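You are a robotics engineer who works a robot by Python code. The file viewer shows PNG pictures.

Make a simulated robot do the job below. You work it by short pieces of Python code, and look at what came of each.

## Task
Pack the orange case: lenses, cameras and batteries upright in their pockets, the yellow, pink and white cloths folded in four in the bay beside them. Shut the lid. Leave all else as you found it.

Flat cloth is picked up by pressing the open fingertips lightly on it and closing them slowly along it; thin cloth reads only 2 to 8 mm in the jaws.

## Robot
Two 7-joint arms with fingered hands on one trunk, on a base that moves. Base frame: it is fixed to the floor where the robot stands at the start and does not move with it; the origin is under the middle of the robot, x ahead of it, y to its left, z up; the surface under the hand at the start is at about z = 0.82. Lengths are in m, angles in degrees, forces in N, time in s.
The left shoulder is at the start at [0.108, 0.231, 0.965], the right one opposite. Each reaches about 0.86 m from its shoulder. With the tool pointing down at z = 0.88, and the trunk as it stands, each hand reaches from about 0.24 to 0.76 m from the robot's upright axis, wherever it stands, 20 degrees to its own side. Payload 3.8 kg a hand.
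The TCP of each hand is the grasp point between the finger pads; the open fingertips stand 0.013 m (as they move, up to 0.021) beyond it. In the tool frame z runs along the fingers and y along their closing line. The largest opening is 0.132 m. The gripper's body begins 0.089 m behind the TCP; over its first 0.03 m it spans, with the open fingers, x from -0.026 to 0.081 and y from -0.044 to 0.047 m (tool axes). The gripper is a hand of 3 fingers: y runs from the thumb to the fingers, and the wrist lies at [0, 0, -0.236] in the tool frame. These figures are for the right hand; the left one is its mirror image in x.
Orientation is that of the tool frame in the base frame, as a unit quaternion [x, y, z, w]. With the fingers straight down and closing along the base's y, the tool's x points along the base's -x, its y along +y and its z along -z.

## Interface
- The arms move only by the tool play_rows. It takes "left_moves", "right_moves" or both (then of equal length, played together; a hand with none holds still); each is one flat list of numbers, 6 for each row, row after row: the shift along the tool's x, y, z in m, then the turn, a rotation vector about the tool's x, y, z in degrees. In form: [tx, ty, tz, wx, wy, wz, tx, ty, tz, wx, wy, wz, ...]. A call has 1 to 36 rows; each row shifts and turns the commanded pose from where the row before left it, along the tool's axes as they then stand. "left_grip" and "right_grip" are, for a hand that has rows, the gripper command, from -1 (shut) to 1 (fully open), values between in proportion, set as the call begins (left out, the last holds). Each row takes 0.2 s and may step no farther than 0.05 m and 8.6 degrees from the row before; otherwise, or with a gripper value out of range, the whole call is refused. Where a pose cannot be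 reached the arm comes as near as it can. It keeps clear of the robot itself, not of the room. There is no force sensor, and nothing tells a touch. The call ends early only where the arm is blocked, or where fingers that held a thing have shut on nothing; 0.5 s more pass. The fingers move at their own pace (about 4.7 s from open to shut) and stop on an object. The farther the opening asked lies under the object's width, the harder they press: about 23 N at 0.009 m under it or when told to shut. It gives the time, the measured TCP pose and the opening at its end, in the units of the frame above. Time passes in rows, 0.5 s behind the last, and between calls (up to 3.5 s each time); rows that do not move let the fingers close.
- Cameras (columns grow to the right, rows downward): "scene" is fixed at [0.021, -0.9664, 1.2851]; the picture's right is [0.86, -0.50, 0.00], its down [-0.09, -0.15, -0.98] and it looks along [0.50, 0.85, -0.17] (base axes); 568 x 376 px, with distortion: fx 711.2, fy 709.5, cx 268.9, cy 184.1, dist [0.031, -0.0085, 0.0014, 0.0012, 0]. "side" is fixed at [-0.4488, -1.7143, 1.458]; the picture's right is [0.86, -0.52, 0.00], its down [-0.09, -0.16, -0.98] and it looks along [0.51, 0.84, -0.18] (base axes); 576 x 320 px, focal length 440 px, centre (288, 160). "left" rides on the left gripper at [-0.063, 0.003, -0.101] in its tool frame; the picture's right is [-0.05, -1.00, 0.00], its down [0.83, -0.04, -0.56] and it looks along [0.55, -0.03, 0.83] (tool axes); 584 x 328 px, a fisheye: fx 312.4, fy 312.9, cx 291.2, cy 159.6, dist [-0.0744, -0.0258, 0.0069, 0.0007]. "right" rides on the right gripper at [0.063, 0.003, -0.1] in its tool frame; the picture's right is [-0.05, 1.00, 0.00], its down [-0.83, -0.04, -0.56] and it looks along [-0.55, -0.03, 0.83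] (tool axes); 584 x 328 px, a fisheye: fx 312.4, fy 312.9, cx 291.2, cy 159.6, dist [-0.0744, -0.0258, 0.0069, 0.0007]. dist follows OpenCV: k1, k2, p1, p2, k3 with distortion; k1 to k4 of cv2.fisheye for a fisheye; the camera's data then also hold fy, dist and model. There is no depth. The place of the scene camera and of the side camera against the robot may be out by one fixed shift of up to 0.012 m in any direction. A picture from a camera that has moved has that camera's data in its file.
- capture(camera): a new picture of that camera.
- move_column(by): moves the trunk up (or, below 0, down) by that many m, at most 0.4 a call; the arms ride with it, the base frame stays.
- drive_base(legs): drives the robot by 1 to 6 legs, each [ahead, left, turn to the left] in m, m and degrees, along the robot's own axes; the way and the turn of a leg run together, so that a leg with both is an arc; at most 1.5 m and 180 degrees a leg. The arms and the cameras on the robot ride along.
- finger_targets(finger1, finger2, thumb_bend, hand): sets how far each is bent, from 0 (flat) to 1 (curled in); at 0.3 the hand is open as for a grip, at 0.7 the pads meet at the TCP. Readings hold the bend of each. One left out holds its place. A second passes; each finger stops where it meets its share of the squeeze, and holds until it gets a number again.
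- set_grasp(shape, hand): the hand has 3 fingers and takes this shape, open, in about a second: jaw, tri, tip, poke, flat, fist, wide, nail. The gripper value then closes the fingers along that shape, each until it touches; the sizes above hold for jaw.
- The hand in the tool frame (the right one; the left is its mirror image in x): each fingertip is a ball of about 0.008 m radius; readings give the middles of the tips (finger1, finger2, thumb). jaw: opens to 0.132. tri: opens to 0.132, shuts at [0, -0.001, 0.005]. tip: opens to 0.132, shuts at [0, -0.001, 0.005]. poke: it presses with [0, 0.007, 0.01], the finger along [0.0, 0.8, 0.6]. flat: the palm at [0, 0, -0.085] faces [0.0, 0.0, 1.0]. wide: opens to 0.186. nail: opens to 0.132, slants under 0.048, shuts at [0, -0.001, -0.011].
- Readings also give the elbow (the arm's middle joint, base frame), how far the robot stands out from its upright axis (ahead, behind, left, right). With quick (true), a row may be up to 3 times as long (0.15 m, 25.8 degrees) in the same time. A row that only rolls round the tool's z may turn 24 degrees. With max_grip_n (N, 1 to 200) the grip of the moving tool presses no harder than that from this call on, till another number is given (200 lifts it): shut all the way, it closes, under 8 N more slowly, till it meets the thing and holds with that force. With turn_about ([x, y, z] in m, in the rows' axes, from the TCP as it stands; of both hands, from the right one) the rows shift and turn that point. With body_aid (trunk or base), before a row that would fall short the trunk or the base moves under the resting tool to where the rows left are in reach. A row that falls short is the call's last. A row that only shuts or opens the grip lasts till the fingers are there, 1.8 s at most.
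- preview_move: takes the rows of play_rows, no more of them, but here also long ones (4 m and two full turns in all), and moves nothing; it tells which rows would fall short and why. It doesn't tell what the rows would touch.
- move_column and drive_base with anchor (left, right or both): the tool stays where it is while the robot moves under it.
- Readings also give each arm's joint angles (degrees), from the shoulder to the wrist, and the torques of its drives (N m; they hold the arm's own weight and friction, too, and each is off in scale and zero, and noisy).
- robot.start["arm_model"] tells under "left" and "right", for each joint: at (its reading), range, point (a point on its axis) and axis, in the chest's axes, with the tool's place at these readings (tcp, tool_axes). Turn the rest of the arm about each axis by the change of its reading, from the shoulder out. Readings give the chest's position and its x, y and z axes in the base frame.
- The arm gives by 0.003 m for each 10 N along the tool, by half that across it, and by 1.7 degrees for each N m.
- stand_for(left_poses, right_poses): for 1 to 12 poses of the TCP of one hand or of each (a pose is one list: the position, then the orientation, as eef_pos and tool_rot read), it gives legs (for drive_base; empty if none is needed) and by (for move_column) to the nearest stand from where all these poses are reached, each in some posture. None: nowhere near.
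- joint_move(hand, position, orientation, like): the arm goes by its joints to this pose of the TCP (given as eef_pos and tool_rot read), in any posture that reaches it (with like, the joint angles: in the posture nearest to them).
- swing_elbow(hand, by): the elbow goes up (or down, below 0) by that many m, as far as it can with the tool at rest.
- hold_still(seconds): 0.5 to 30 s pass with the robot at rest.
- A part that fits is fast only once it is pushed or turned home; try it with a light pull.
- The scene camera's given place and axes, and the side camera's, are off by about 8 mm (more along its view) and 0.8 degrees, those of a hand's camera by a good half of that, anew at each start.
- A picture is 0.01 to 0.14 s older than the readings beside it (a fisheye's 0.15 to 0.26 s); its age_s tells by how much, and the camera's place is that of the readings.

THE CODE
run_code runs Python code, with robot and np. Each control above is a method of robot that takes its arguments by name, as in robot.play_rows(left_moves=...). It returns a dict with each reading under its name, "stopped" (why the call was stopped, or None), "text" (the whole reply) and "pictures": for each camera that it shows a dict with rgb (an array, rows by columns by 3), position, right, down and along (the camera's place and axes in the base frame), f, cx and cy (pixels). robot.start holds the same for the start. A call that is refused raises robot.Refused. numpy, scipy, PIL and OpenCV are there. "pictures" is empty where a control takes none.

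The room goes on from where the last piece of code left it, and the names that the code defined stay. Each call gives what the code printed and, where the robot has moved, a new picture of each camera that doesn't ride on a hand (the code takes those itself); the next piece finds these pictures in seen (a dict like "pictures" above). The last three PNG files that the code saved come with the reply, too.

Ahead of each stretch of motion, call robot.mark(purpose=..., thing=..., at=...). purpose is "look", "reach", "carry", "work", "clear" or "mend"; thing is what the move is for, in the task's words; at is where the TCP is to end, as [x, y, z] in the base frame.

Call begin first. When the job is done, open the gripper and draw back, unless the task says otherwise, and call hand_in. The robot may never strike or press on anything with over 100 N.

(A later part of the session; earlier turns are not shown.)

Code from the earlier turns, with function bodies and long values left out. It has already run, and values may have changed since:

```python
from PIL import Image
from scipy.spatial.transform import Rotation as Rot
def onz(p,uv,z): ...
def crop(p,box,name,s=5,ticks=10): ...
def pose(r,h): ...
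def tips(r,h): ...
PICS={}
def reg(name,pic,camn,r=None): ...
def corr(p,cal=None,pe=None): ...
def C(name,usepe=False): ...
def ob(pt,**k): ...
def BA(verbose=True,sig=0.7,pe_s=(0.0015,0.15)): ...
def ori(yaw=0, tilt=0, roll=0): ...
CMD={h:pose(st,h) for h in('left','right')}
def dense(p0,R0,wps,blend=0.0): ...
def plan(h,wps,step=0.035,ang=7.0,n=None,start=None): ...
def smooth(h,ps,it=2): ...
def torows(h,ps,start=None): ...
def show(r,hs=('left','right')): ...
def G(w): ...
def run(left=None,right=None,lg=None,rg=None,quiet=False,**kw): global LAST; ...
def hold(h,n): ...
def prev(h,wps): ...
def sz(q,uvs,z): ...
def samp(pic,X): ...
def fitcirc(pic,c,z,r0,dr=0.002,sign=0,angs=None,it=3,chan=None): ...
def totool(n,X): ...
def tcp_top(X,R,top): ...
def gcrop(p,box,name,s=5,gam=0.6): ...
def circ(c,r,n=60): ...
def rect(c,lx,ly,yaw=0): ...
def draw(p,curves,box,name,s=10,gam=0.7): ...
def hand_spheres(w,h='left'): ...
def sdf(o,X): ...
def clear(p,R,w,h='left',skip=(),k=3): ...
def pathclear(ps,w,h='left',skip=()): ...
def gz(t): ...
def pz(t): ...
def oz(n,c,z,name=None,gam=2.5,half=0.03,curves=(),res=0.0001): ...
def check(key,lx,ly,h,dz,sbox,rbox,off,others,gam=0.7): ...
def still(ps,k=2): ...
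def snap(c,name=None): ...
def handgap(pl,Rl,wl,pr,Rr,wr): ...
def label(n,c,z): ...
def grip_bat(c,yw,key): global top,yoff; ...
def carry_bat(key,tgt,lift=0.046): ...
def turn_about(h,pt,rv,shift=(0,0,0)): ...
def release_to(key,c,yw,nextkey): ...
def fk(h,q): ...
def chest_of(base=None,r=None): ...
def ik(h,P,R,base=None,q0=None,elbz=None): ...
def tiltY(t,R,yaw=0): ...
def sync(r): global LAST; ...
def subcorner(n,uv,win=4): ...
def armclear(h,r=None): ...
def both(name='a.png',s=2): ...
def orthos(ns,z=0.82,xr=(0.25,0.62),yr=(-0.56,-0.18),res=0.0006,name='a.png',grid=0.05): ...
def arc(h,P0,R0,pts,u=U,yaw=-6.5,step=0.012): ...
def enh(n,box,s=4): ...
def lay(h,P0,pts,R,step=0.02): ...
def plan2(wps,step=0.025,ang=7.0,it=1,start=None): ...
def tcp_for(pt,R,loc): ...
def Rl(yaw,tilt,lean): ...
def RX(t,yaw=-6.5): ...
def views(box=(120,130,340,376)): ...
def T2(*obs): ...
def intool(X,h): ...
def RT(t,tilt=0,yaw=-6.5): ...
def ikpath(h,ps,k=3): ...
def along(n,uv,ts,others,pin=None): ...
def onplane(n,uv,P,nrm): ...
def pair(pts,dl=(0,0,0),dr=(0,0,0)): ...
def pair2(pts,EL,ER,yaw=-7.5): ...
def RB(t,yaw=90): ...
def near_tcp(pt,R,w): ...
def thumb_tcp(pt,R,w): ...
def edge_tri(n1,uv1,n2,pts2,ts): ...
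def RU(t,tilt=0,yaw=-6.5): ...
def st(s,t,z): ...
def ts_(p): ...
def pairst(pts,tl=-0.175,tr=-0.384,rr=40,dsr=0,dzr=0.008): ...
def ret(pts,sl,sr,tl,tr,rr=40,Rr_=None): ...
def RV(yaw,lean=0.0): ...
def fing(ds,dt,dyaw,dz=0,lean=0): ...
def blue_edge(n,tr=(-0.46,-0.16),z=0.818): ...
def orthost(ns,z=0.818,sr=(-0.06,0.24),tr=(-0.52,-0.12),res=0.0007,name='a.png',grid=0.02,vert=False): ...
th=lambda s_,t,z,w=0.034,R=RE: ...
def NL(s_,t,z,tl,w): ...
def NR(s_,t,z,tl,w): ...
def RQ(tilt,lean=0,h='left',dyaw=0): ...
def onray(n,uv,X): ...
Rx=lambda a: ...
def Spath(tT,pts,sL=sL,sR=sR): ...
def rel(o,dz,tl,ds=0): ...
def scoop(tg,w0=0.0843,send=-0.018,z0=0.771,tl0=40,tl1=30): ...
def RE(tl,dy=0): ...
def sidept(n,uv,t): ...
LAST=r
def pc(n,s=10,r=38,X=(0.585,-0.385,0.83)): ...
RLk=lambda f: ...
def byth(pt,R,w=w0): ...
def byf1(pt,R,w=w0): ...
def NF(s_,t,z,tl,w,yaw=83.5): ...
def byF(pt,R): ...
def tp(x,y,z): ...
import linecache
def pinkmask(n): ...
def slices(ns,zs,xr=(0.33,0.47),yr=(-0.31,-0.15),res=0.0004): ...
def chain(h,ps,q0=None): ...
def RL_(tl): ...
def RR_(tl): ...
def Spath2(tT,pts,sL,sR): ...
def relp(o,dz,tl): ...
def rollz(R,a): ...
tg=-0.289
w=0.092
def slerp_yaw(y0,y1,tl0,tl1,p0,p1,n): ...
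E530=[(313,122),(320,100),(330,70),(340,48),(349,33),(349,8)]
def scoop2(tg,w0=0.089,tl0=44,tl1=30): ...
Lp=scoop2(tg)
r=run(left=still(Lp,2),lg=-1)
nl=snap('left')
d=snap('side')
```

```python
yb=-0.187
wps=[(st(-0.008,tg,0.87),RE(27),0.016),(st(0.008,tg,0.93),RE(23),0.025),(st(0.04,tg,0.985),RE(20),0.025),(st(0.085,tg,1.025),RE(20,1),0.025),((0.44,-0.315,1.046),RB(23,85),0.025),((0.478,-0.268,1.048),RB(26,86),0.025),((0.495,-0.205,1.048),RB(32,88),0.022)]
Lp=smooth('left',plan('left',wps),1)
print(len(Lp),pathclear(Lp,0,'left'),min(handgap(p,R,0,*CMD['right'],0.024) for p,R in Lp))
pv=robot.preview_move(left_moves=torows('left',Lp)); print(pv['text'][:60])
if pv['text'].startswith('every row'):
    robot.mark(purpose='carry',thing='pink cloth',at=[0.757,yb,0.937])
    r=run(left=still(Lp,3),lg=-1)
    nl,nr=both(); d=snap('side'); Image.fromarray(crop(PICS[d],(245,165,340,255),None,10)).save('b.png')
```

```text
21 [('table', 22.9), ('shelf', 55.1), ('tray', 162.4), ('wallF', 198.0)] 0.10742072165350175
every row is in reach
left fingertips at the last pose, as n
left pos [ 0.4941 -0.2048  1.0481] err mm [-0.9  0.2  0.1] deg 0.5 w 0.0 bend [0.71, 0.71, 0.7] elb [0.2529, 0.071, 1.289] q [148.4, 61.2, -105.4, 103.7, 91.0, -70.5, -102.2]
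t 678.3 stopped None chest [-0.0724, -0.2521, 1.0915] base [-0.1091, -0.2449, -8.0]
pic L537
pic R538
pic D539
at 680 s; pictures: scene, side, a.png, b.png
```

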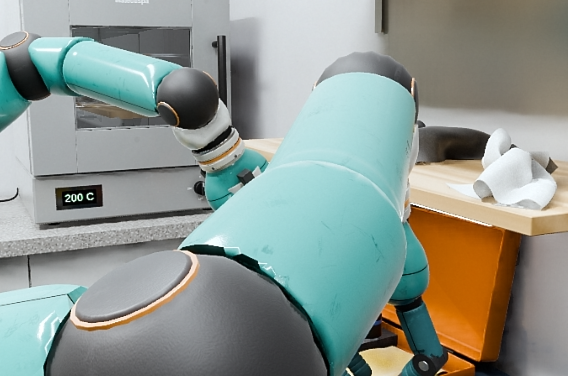

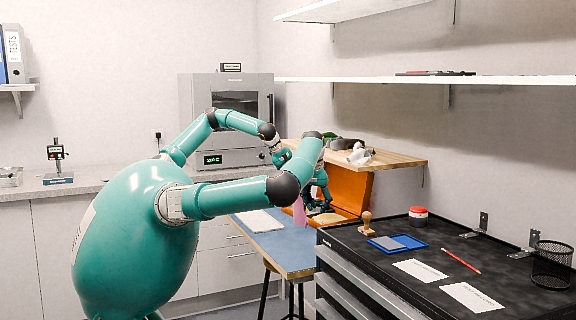

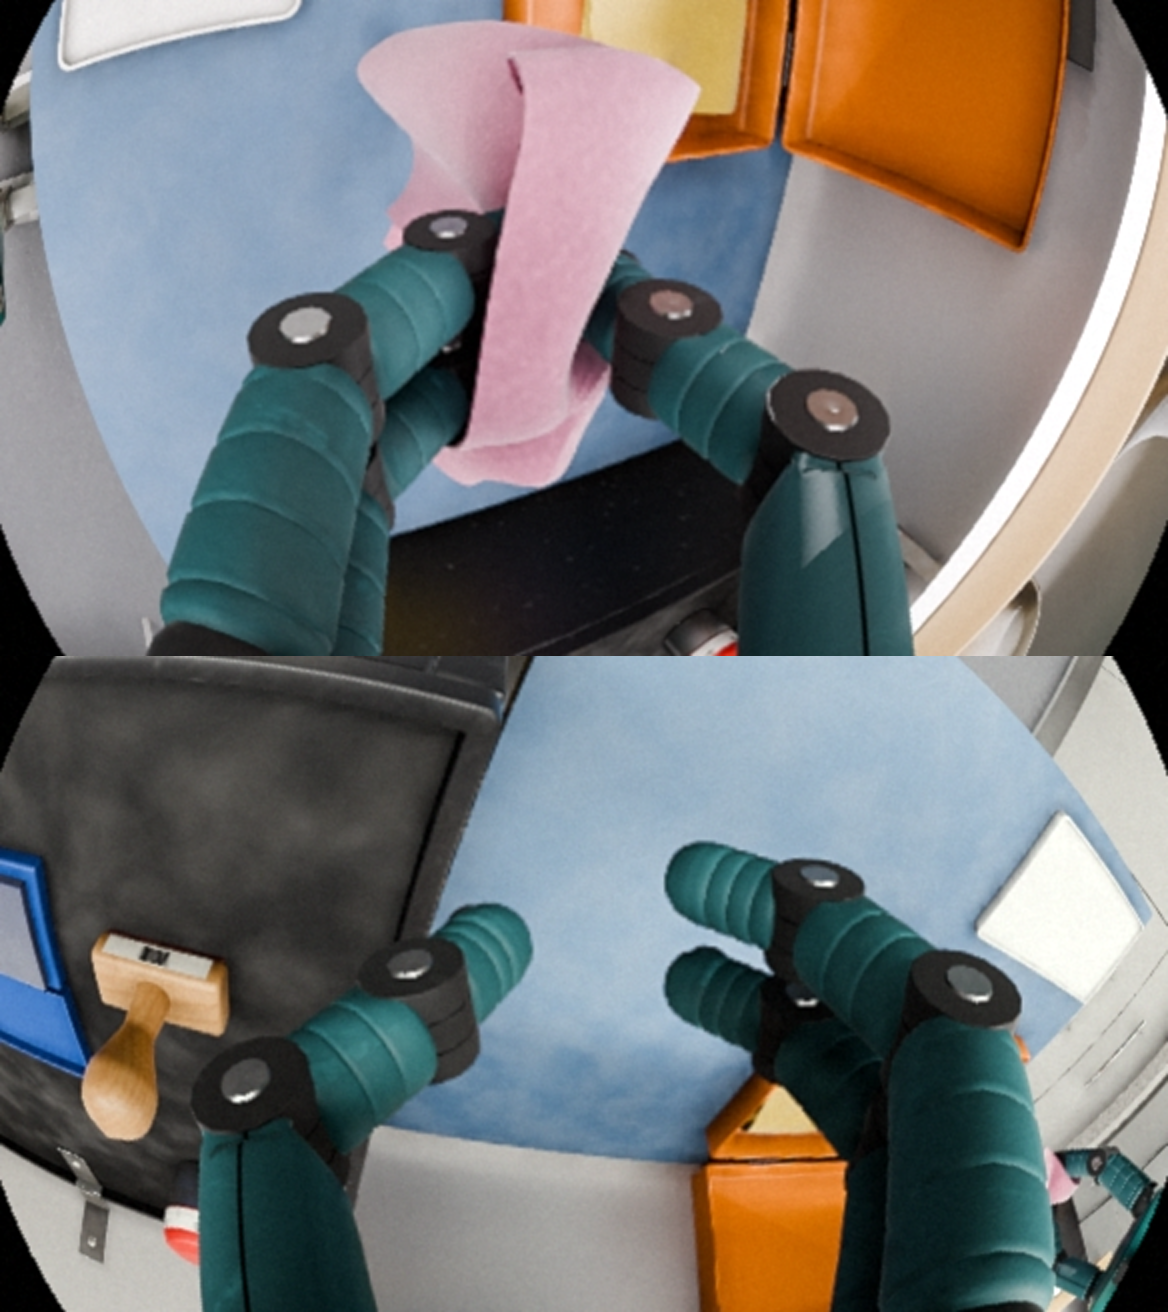

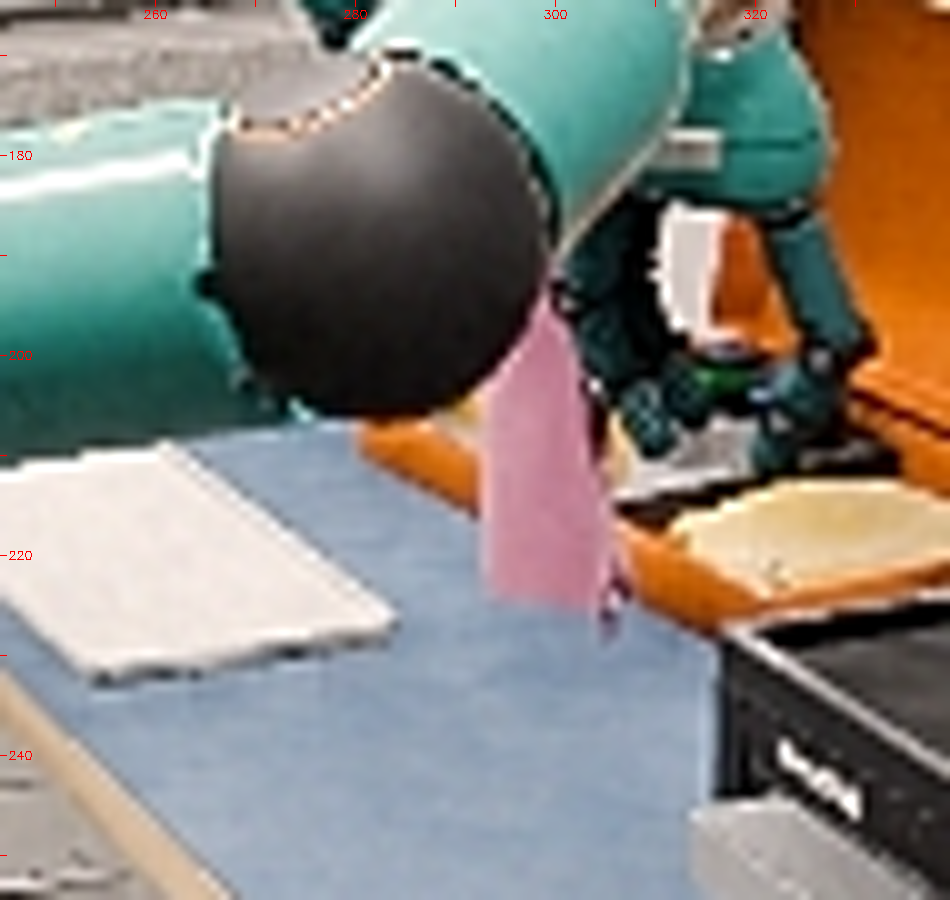

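```python
X=T2(('L537',(180,35)),('D539',(293,224))); print('spine corner',X)
X=T2(('L537',(193,122)),('D539',(305.5,228))); print('free corner',X)
for uv in [(304,226),(306,227)]: print(sidept('D539',uv,-0.205))
print('yellow', sidept('D407',(263.5,254.5),-0.34),sidept('D407',(256,251),-0.225), PICS['D407']['r']['left_eef_pos'])
Image.fromarray(np.hstack([crop(PICS['L406'],(120,0,420,328),None,3) if 'L406' in PICS else np.zeros((984,9,3),np.uint8),crop(PICS['L537'],(120,0,420,328),None,3)])).save('a.png')
Image.fromarray(np.vstack([crop(PICS[k],(0,0,584,328),None,2) for k in ('L413','L415')])).save('b.png')
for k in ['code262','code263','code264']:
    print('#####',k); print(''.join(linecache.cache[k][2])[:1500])
```

```text
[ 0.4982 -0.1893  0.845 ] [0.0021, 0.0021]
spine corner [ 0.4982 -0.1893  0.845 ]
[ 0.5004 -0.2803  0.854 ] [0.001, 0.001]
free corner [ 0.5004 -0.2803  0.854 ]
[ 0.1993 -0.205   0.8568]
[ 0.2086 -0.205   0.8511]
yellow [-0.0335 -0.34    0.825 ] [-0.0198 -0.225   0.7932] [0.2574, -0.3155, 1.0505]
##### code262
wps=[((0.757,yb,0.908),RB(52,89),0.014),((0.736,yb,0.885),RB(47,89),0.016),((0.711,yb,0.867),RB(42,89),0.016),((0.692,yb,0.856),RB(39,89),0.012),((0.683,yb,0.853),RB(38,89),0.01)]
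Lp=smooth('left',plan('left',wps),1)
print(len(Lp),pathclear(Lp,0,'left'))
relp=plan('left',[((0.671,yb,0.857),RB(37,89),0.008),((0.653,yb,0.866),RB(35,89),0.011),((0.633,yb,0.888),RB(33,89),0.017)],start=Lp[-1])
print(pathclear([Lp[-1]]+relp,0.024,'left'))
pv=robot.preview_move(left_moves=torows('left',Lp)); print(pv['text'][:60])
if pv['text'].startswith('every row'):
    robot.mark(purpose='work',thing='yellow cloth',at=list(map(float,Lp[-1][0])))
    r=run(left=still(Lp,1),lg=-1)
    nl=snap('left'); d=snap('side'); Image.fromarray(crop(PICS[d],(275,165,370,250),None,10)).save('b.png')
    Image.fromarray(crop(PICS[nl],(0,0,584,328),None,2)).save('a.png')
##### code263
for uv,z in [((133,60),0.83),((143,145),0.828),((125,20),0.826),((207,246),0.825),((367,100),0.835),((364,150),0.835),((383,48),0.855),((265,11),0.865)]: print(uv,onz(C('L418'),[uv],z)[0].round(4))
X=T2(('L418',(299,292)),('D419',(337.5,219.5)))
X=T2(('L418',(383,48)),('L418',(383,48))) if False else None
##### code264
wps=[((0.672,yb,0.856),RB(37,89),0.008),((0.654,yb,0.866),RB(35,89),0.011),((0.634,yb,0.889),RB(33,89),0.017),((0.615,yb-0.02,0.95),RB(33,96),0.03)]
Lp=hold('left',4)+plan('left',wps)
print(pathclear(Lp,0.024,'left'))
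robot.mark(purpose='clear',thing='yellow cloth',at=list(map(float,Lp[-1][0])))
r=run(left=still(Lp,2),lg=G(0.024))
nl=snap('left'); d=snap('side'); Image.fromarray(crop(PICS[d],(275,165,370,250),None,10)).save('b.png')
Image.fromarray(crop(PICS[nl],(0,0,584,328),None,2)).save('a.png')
at 680 s; pictures: a.png, b.png
```

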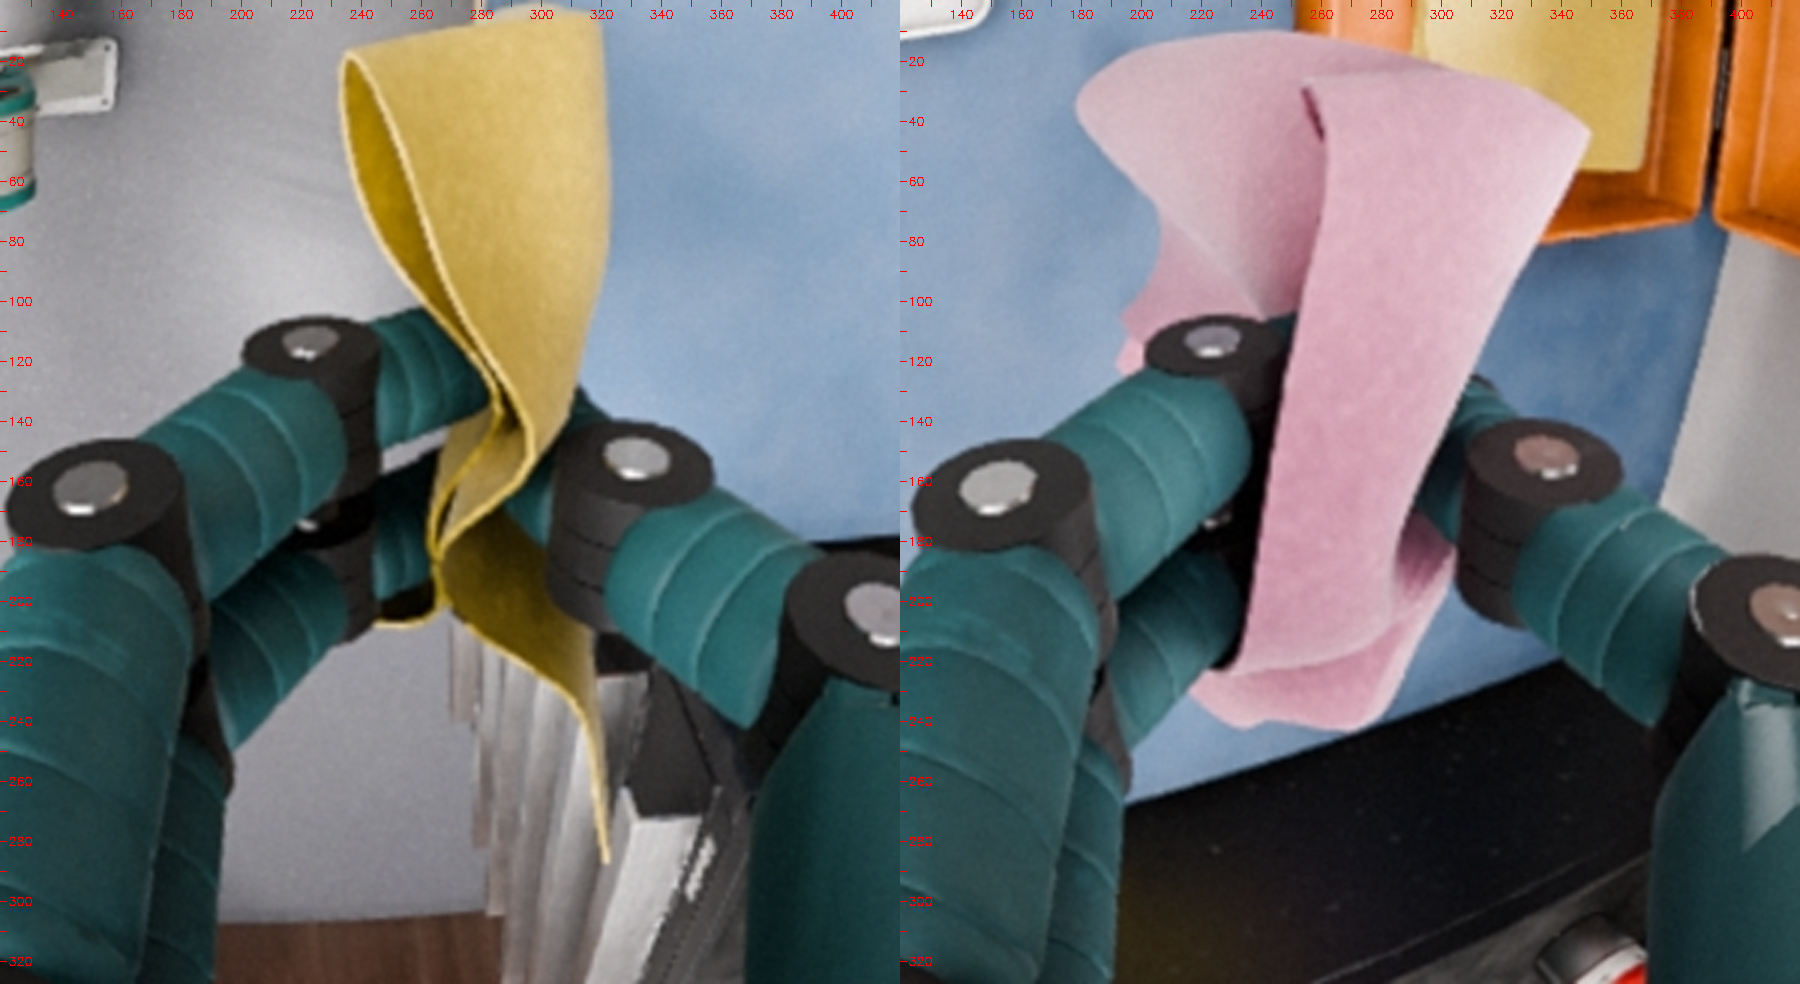

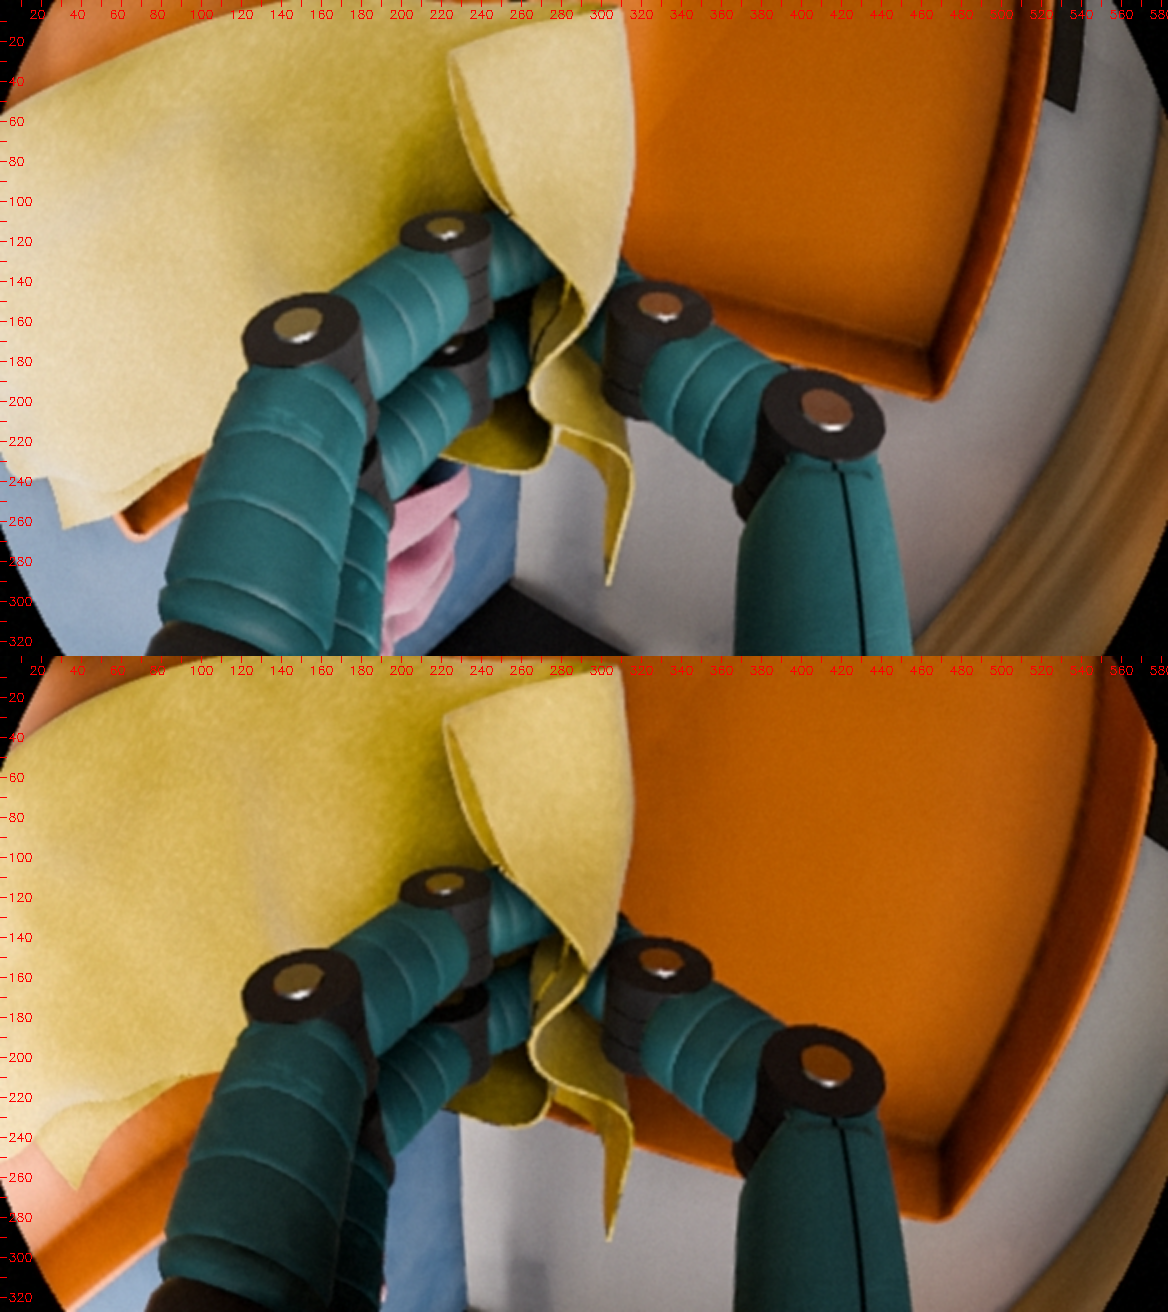

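```python
yb=-0.182
def RBp(t,k=1): return RB(t,89)*Rot.from_euler('y',-5*k,degrees=True)
print(RBp(56).apply([0,0,1]))
wps=[((0.53,yb,1.02),RBp(43,0.6),0.02),((0.58,yb,0.982),RBp(52),0.022),((0.67,yb,0.957),RBp(56),0.022),((0.733,yb,0.943),RBp(56),0.019),((0.755,yb,0.938),RBp(56),0.012)]
Lp=smooth('left',plan('left',wps),1)
print(len(Lp),pathclear(Lp,0,'left'),min(handgap(p,R,0,*CMD['right'],0.024) for p,R in Lp))
pv=robot.preview_move(left_moves=torows('left',Lp)); print(pv['text'][:60])
if pv['text'].startswith('every row') and pathclear(Lp,0,'left')[0][1]>12:
    robot.mark(purpose='work',thing='pink cloth: second fold in the bay',at=list(map(float,Lp[-1][0])))
    r=run(left=still(Lp,2),lg=-1)
    nl,nr=both(); d=snap('side'); Image.fromarray(crop(PICS[d],(275,165,370,250),None,10)).save('b.png')
```

```text
[ 0.8274  0.0698 -0.5573]
17 [('shelf', 20.6), ('lidbot', 67.0), ('wallB', 69.1), ('lidtop', 71.6)] 0.24481929911424294
every row is in reach
left fingertips at the last pose, as n
left pos [ 0.7532 -0.1819  0.9387] err mm [-1.8  0.1  0.7] deg 0.2 w 0.0 bend [0.71, 0.71, 0.7] elb [0.325, -0.031, 1.1529] q [122.8, 38.3, -112.6, 53.8, 61.0, -43.0, -100.8]
t 687.3 stopped None chest [-0.0728, -0.2522, 1.092] base [-0.1091, -0.2448, -8.0]
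pic L540
pic R541
pic D542
at 687 s; pictures: scene, side, a.png, b.png
```

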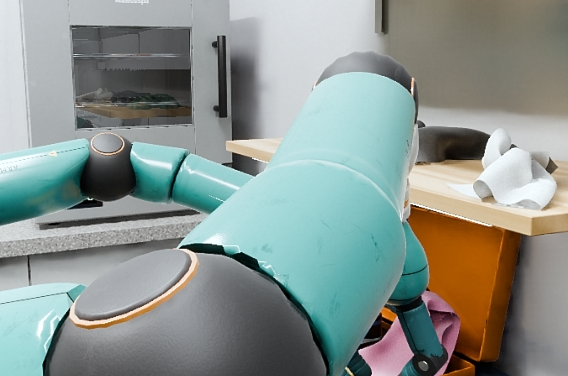

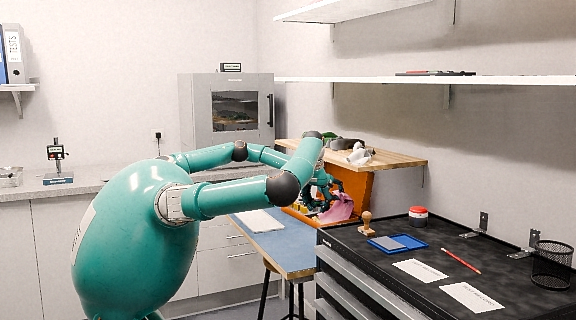

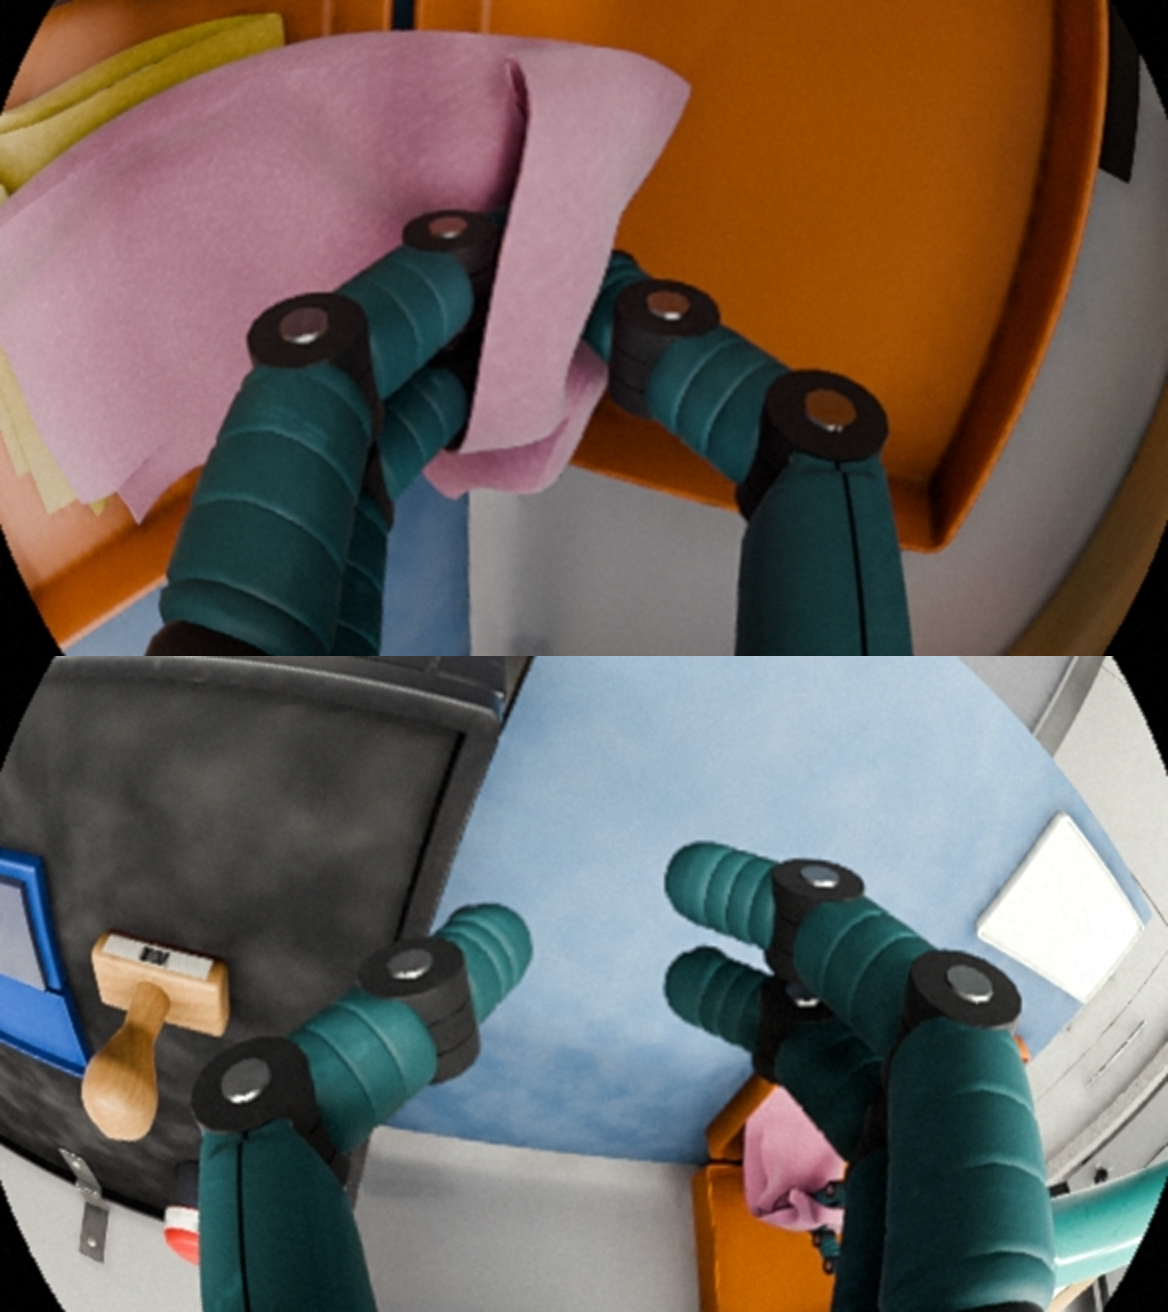

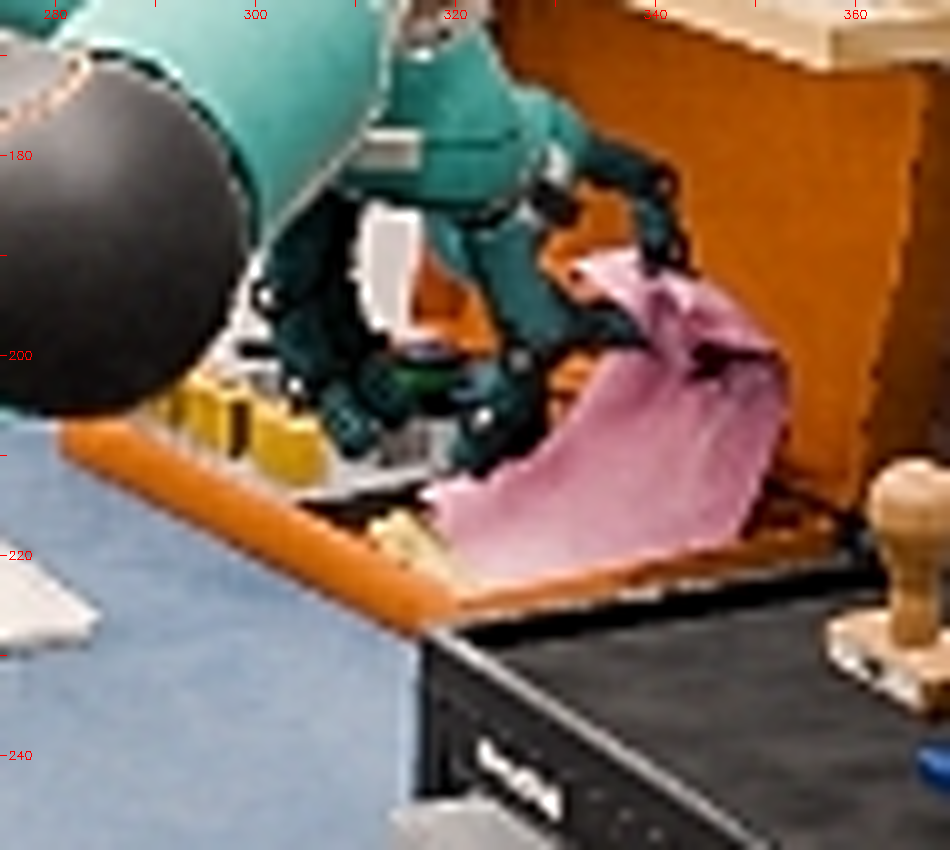

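```python
for uv,z in [((42,251),0.836),((70,261),0.836),((25,212),0.838),((0,170),0.84),((0,105),0.842),((40,76),0.843),((85,48),0.845),((130,26),0.85),((25,257),0.828),((50,258),0.828),((10,237),0.828),((140,7),0.83),((60,35),0.83),((3,62),0.83)]: print(uv,onz(C('L540'),[uv],z)[0].round(4))
for uv,z in [((317,214),0.85),((320,219),0.84),((323,223),0.838)]: print(uv,onz(C('D542'),[uv],z)[0].round(3))
Image.fromarray(enh('L540',(0,0,200,300),4)).save('a.png')
print([k for k in PICS if k[1:].isdigit() and 417<=int(k[1:])<=424])
Image.fromarray(np.vstack([crop(PICS[k],(0,0,584,328),None,2) for k in ('L418','L420')])).save('b.png')
```

```text
(42, 251) [ 0.6495 -0.2383  0.836 ]
(70, 261) [ 0.6656 -0.2569  0.836 ]
(25, 212) [ 0.6516 -0.2086  0.838 ]
(0, 170) [ 0.6454 -0.1784  0.84  ]
(0, 105) [ 0.6563 -0.1474  0.842 ]
(40, 76) [ 0.6848 -0.1436  0.843 ]
(85, 48) [ 0.7131 -0.1382  0.845 ]
(130, 26) [ 0.7393 -0.1327  0.85  ]
(25, 257) [ 0.6327 -0.2401  0.828 ]
(50, 258) [ 0.6518 -0.2519  0.828 ]
(10, 237) [ 0.6296 -0.2219  0.828 ]
(140, 7) [ 0.7566 -0.1228  0.83  ]
(60, 35) [ 0.7015 -0.127   0.83  ]
(3, 62) [ 0.661  -0.1276  0.83  ]
(317, 214) [ 0.653 -0.141  0.85 ]
(320, 219) [ 0.641 -0.182  0.84 ]
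(323, 223) [ 0.624 -0.229  0.838]
['R417', 'L418', 'D419', 'L420', 'D421', 'S422', 'L423', 'R424']
at 687 s; pictures: a.png, b.png
```

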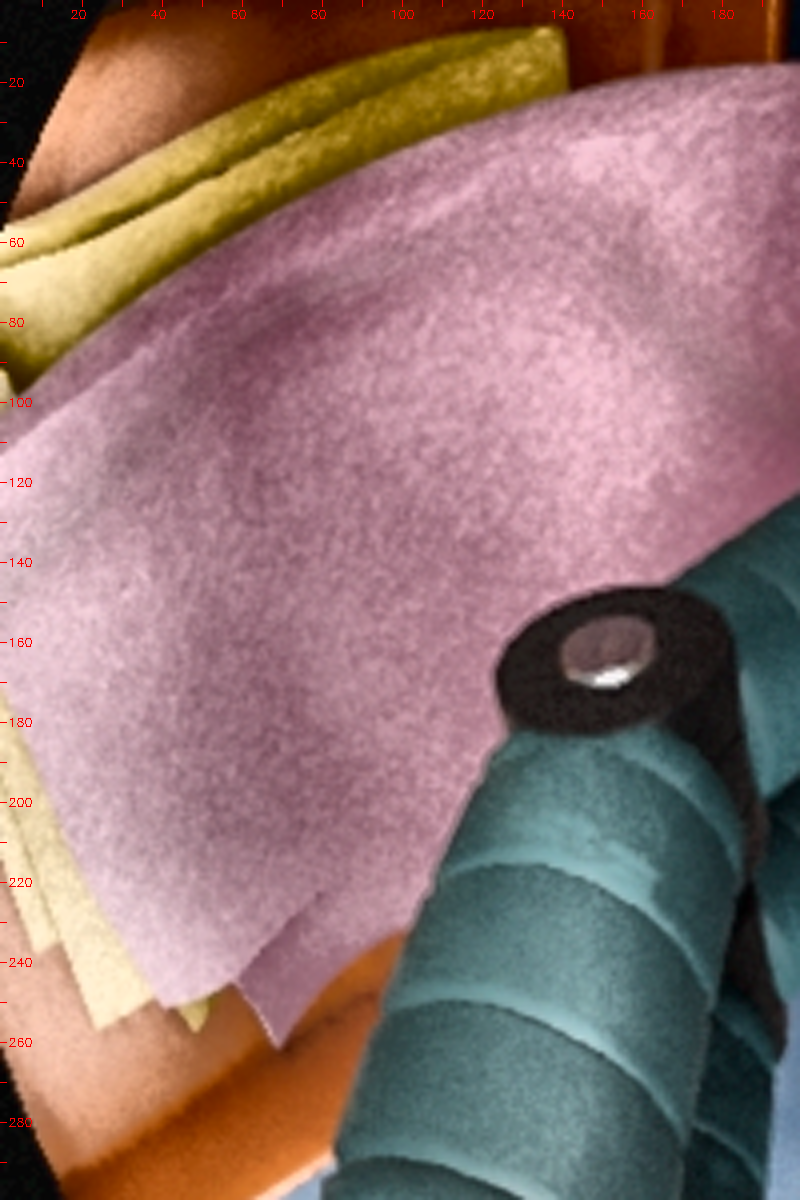

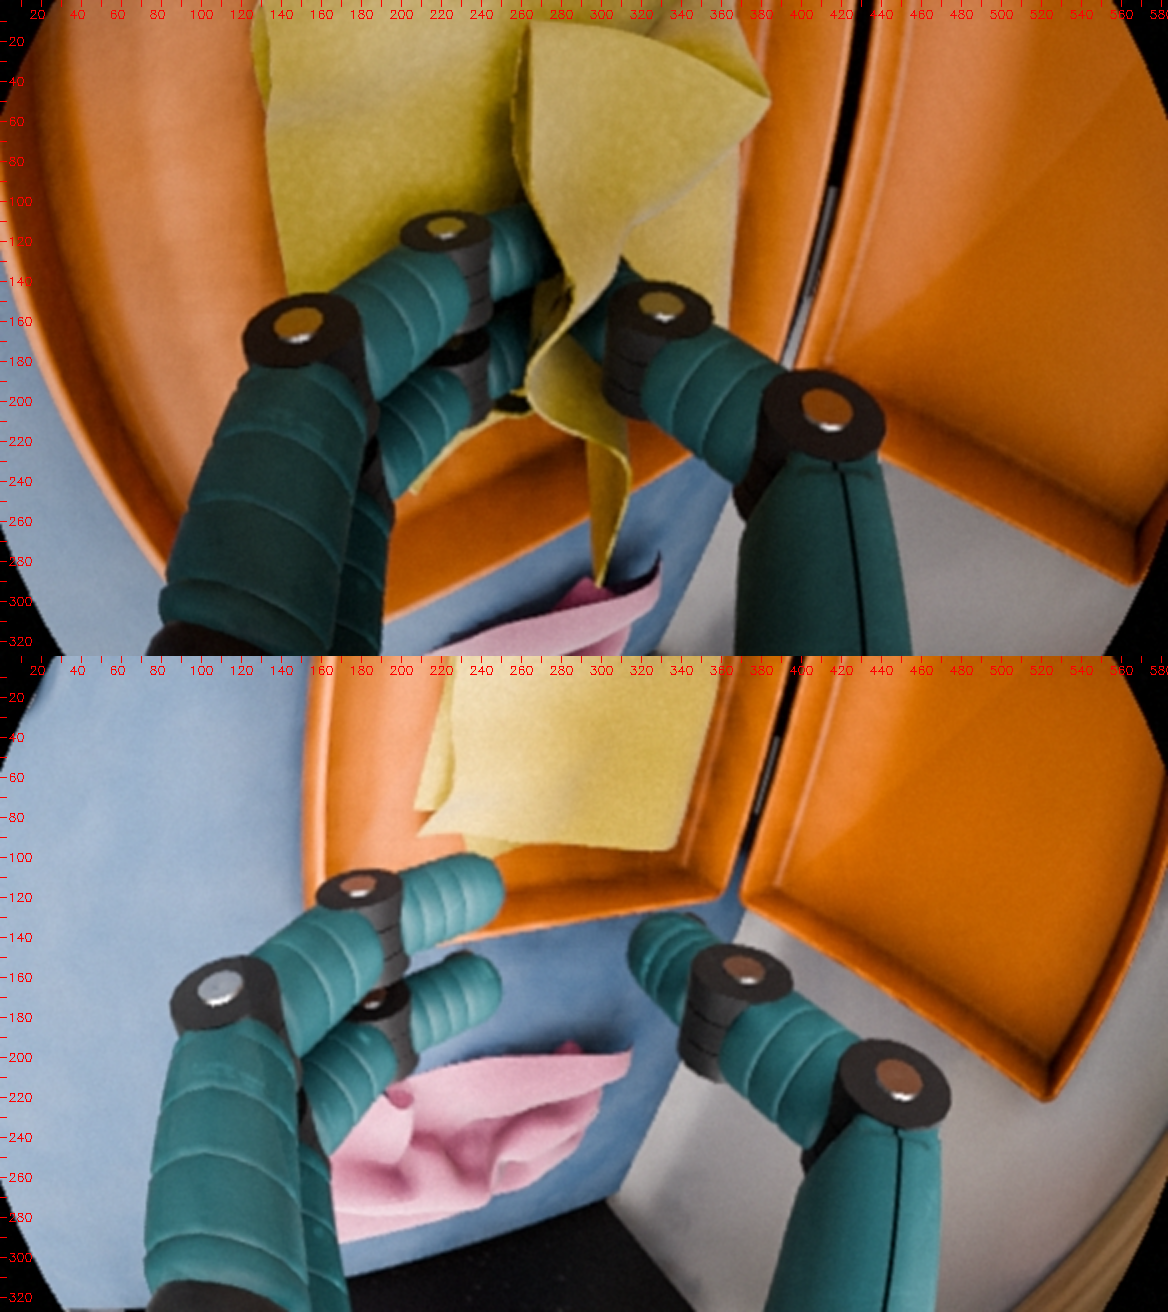

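```python
wps=[((0.747,-0.183,0.917),RBp(52),0.012),((0.734,-0.186,0.896),RBp(47,0.8),0.013),((0.722,-0.188,0.879),RBp(42,0.6),0.012),((0.714,-0.190,0.869),RBp(39,0.5),0.012),((0.710,-0.190,0.866),RBp(38,0.5),0.01)]
Lp=smooth('left',plan('left',wps),1)
print(len(Lp),pathclear(Lp,0,'left'))
pv=robot.preview_move(left_moves=torows('left',Lp)); print(pv['text'][:60])
if pv['text'].startswith('every row'):
    robot.mark(purpose='work',thing='pink cloth: second fold in the bay',at=list(map(float,Lp[-1][0])))
    r=run(left=still(Lp,2),lg=-1)
    nl,nr=both(); d=snap('side'); Image.fromarray(crop(PICS[d],(275,165,370,250),None,10)).save('b.png')
```

```text
9 [('shelf', 24.0), ('table', 30.8), ('wallB', 49.6), ('wallF', 51.4)]
every row is in reach
left fingertips at the last pose, as n
left pos [ 0.7087 -0.1902  0.8664] err mm [-1.3 -0.2  0.4] deg 0.3 w 0.0 bend [0.71, 0.71, 0.7] elb [0.3279, -0.03, 1.128] q [117.9, 37.5, -105.3, 50.5, 80.4, -49.1, -121.7]
t 689.7 stopped None chest [-0.0728, -0.2523, 1.092] base [-0.1091, -0.2449, -8.0]
pic L543
pic R544
pic D545
at 690 s; pictures: scene, side, a.png, b.png
```

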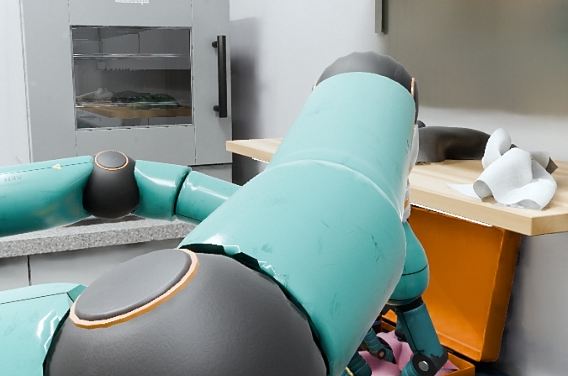

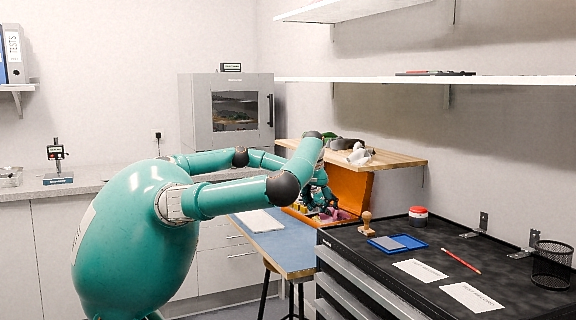

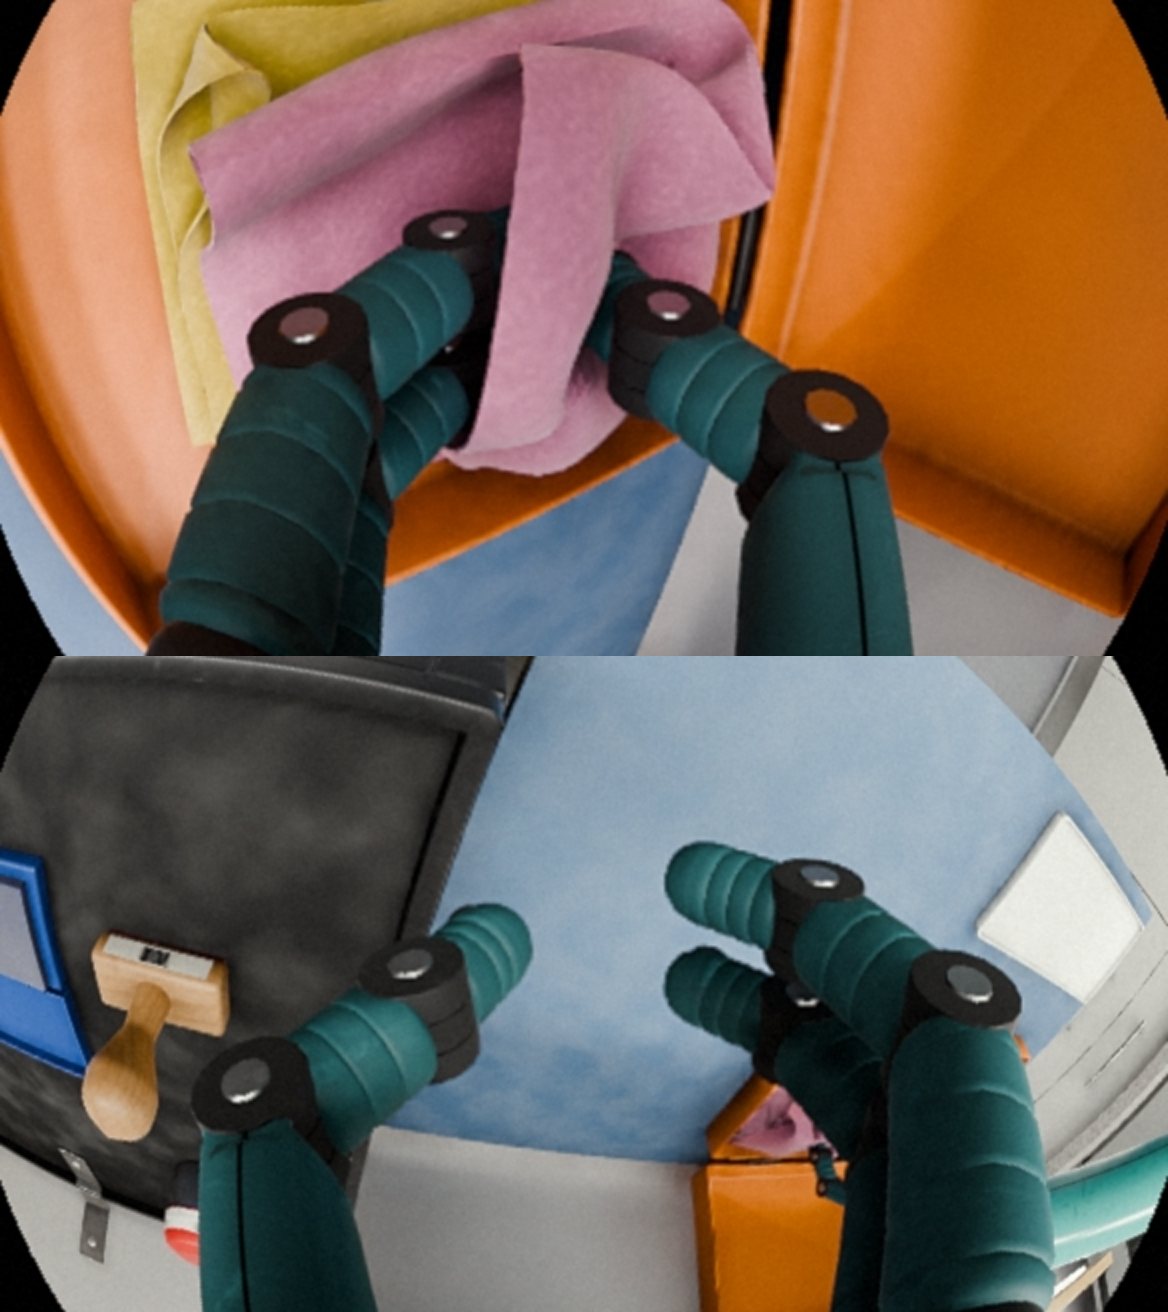

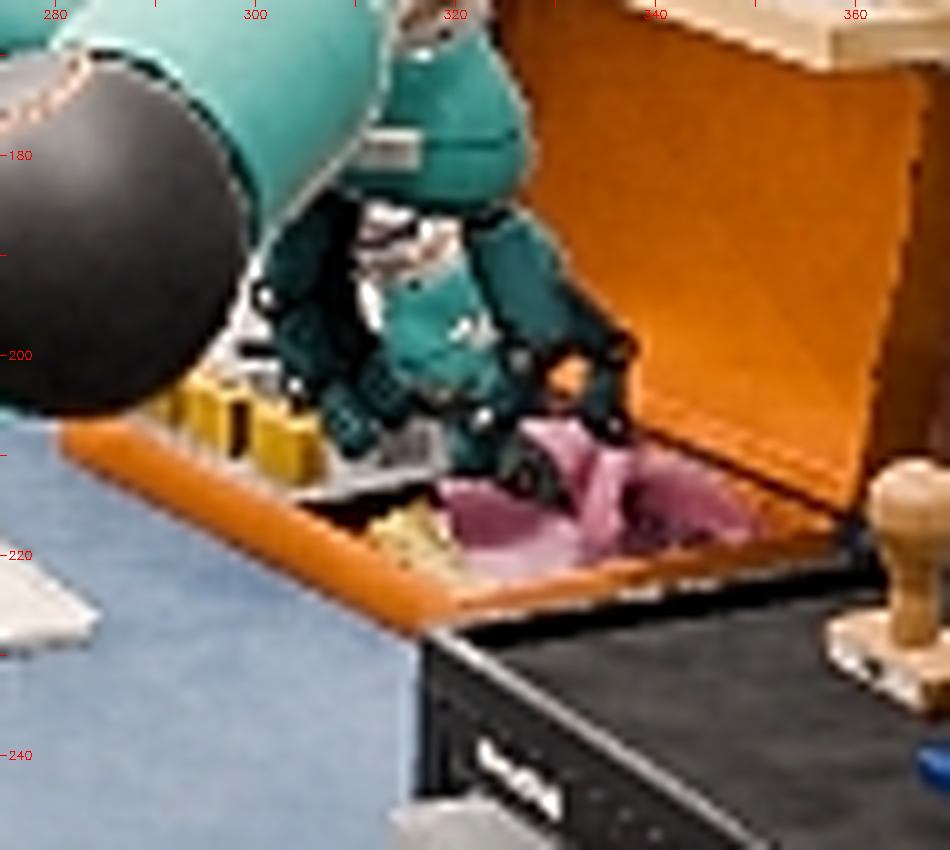

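```python
Image.fromarray(enh('L543',(50,0,230,230),5)).save('a.png')
for uv,z in [((96,73),0.85),((106,122),0.843),((101,132),0.84),((102,13),0.845),((133,45),0.845),((80,60),0.835),((66,10),0.828),((96,222),0.828),((387,95),0.86),((358,130),0.845),((375,20),0.85),((261,23),0.885)]: print(uv,onz(C('L543'),[uv],z)[0].round(4))
X=T2(('L543',(96,73)),('D545',(318.5,213)))
X=T2(('L543',(102,13)),('D545',(315.5,214.5)))
X=T2(('L543',(261,23)),('D545',(326.5,207)))
Image.fromarray(enh('D545',(305,200,360,230),16)).save('b.png')
Image.fromarray(crop(PICS['L510'],(90,0,200,100),None,8)).save('c.png')
```

```text
(96, 73) [ 0.6471 -0.1495  0.85  ]
(106, 122) [ 0.6478 -0.1695  0.843 ]
(101, 132) [ 0.645  -0.1738  0.84  ]
(102, 13) [ 0.651  -0.1302  0.845 ]
(133, 45) [ 0.6618 -0.1444  0.845 ]
(80, 60) [ 0.6414 -0.1455  0.835 ]
(66, 10) [ 0.6359 -0.1241  0.828 ]
(96, 222) [ 0.6282 -0.2203  0.828 ]
(387, 95) [ 0.7858 -0.1834  0.86  ]
(358, 130) [ 0.783  -0.2109  0.845 ]
(375, 20) [ 0.7806 -0.1423  0.85  ]
(261, 23) [ 0.6875 -0.1386  0.885 ]
[ 0.6504 -0.1504  0.8572] [0.0041, 0.0041]
[ 0.6517 -0.1307  0.845 ] [0.0009, 0.0009]
[ 0.7005 -0.1422  0.873 ] [0.0048, 0.0048]
at 690 s; pictures: a.png, b.png, c.png
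```

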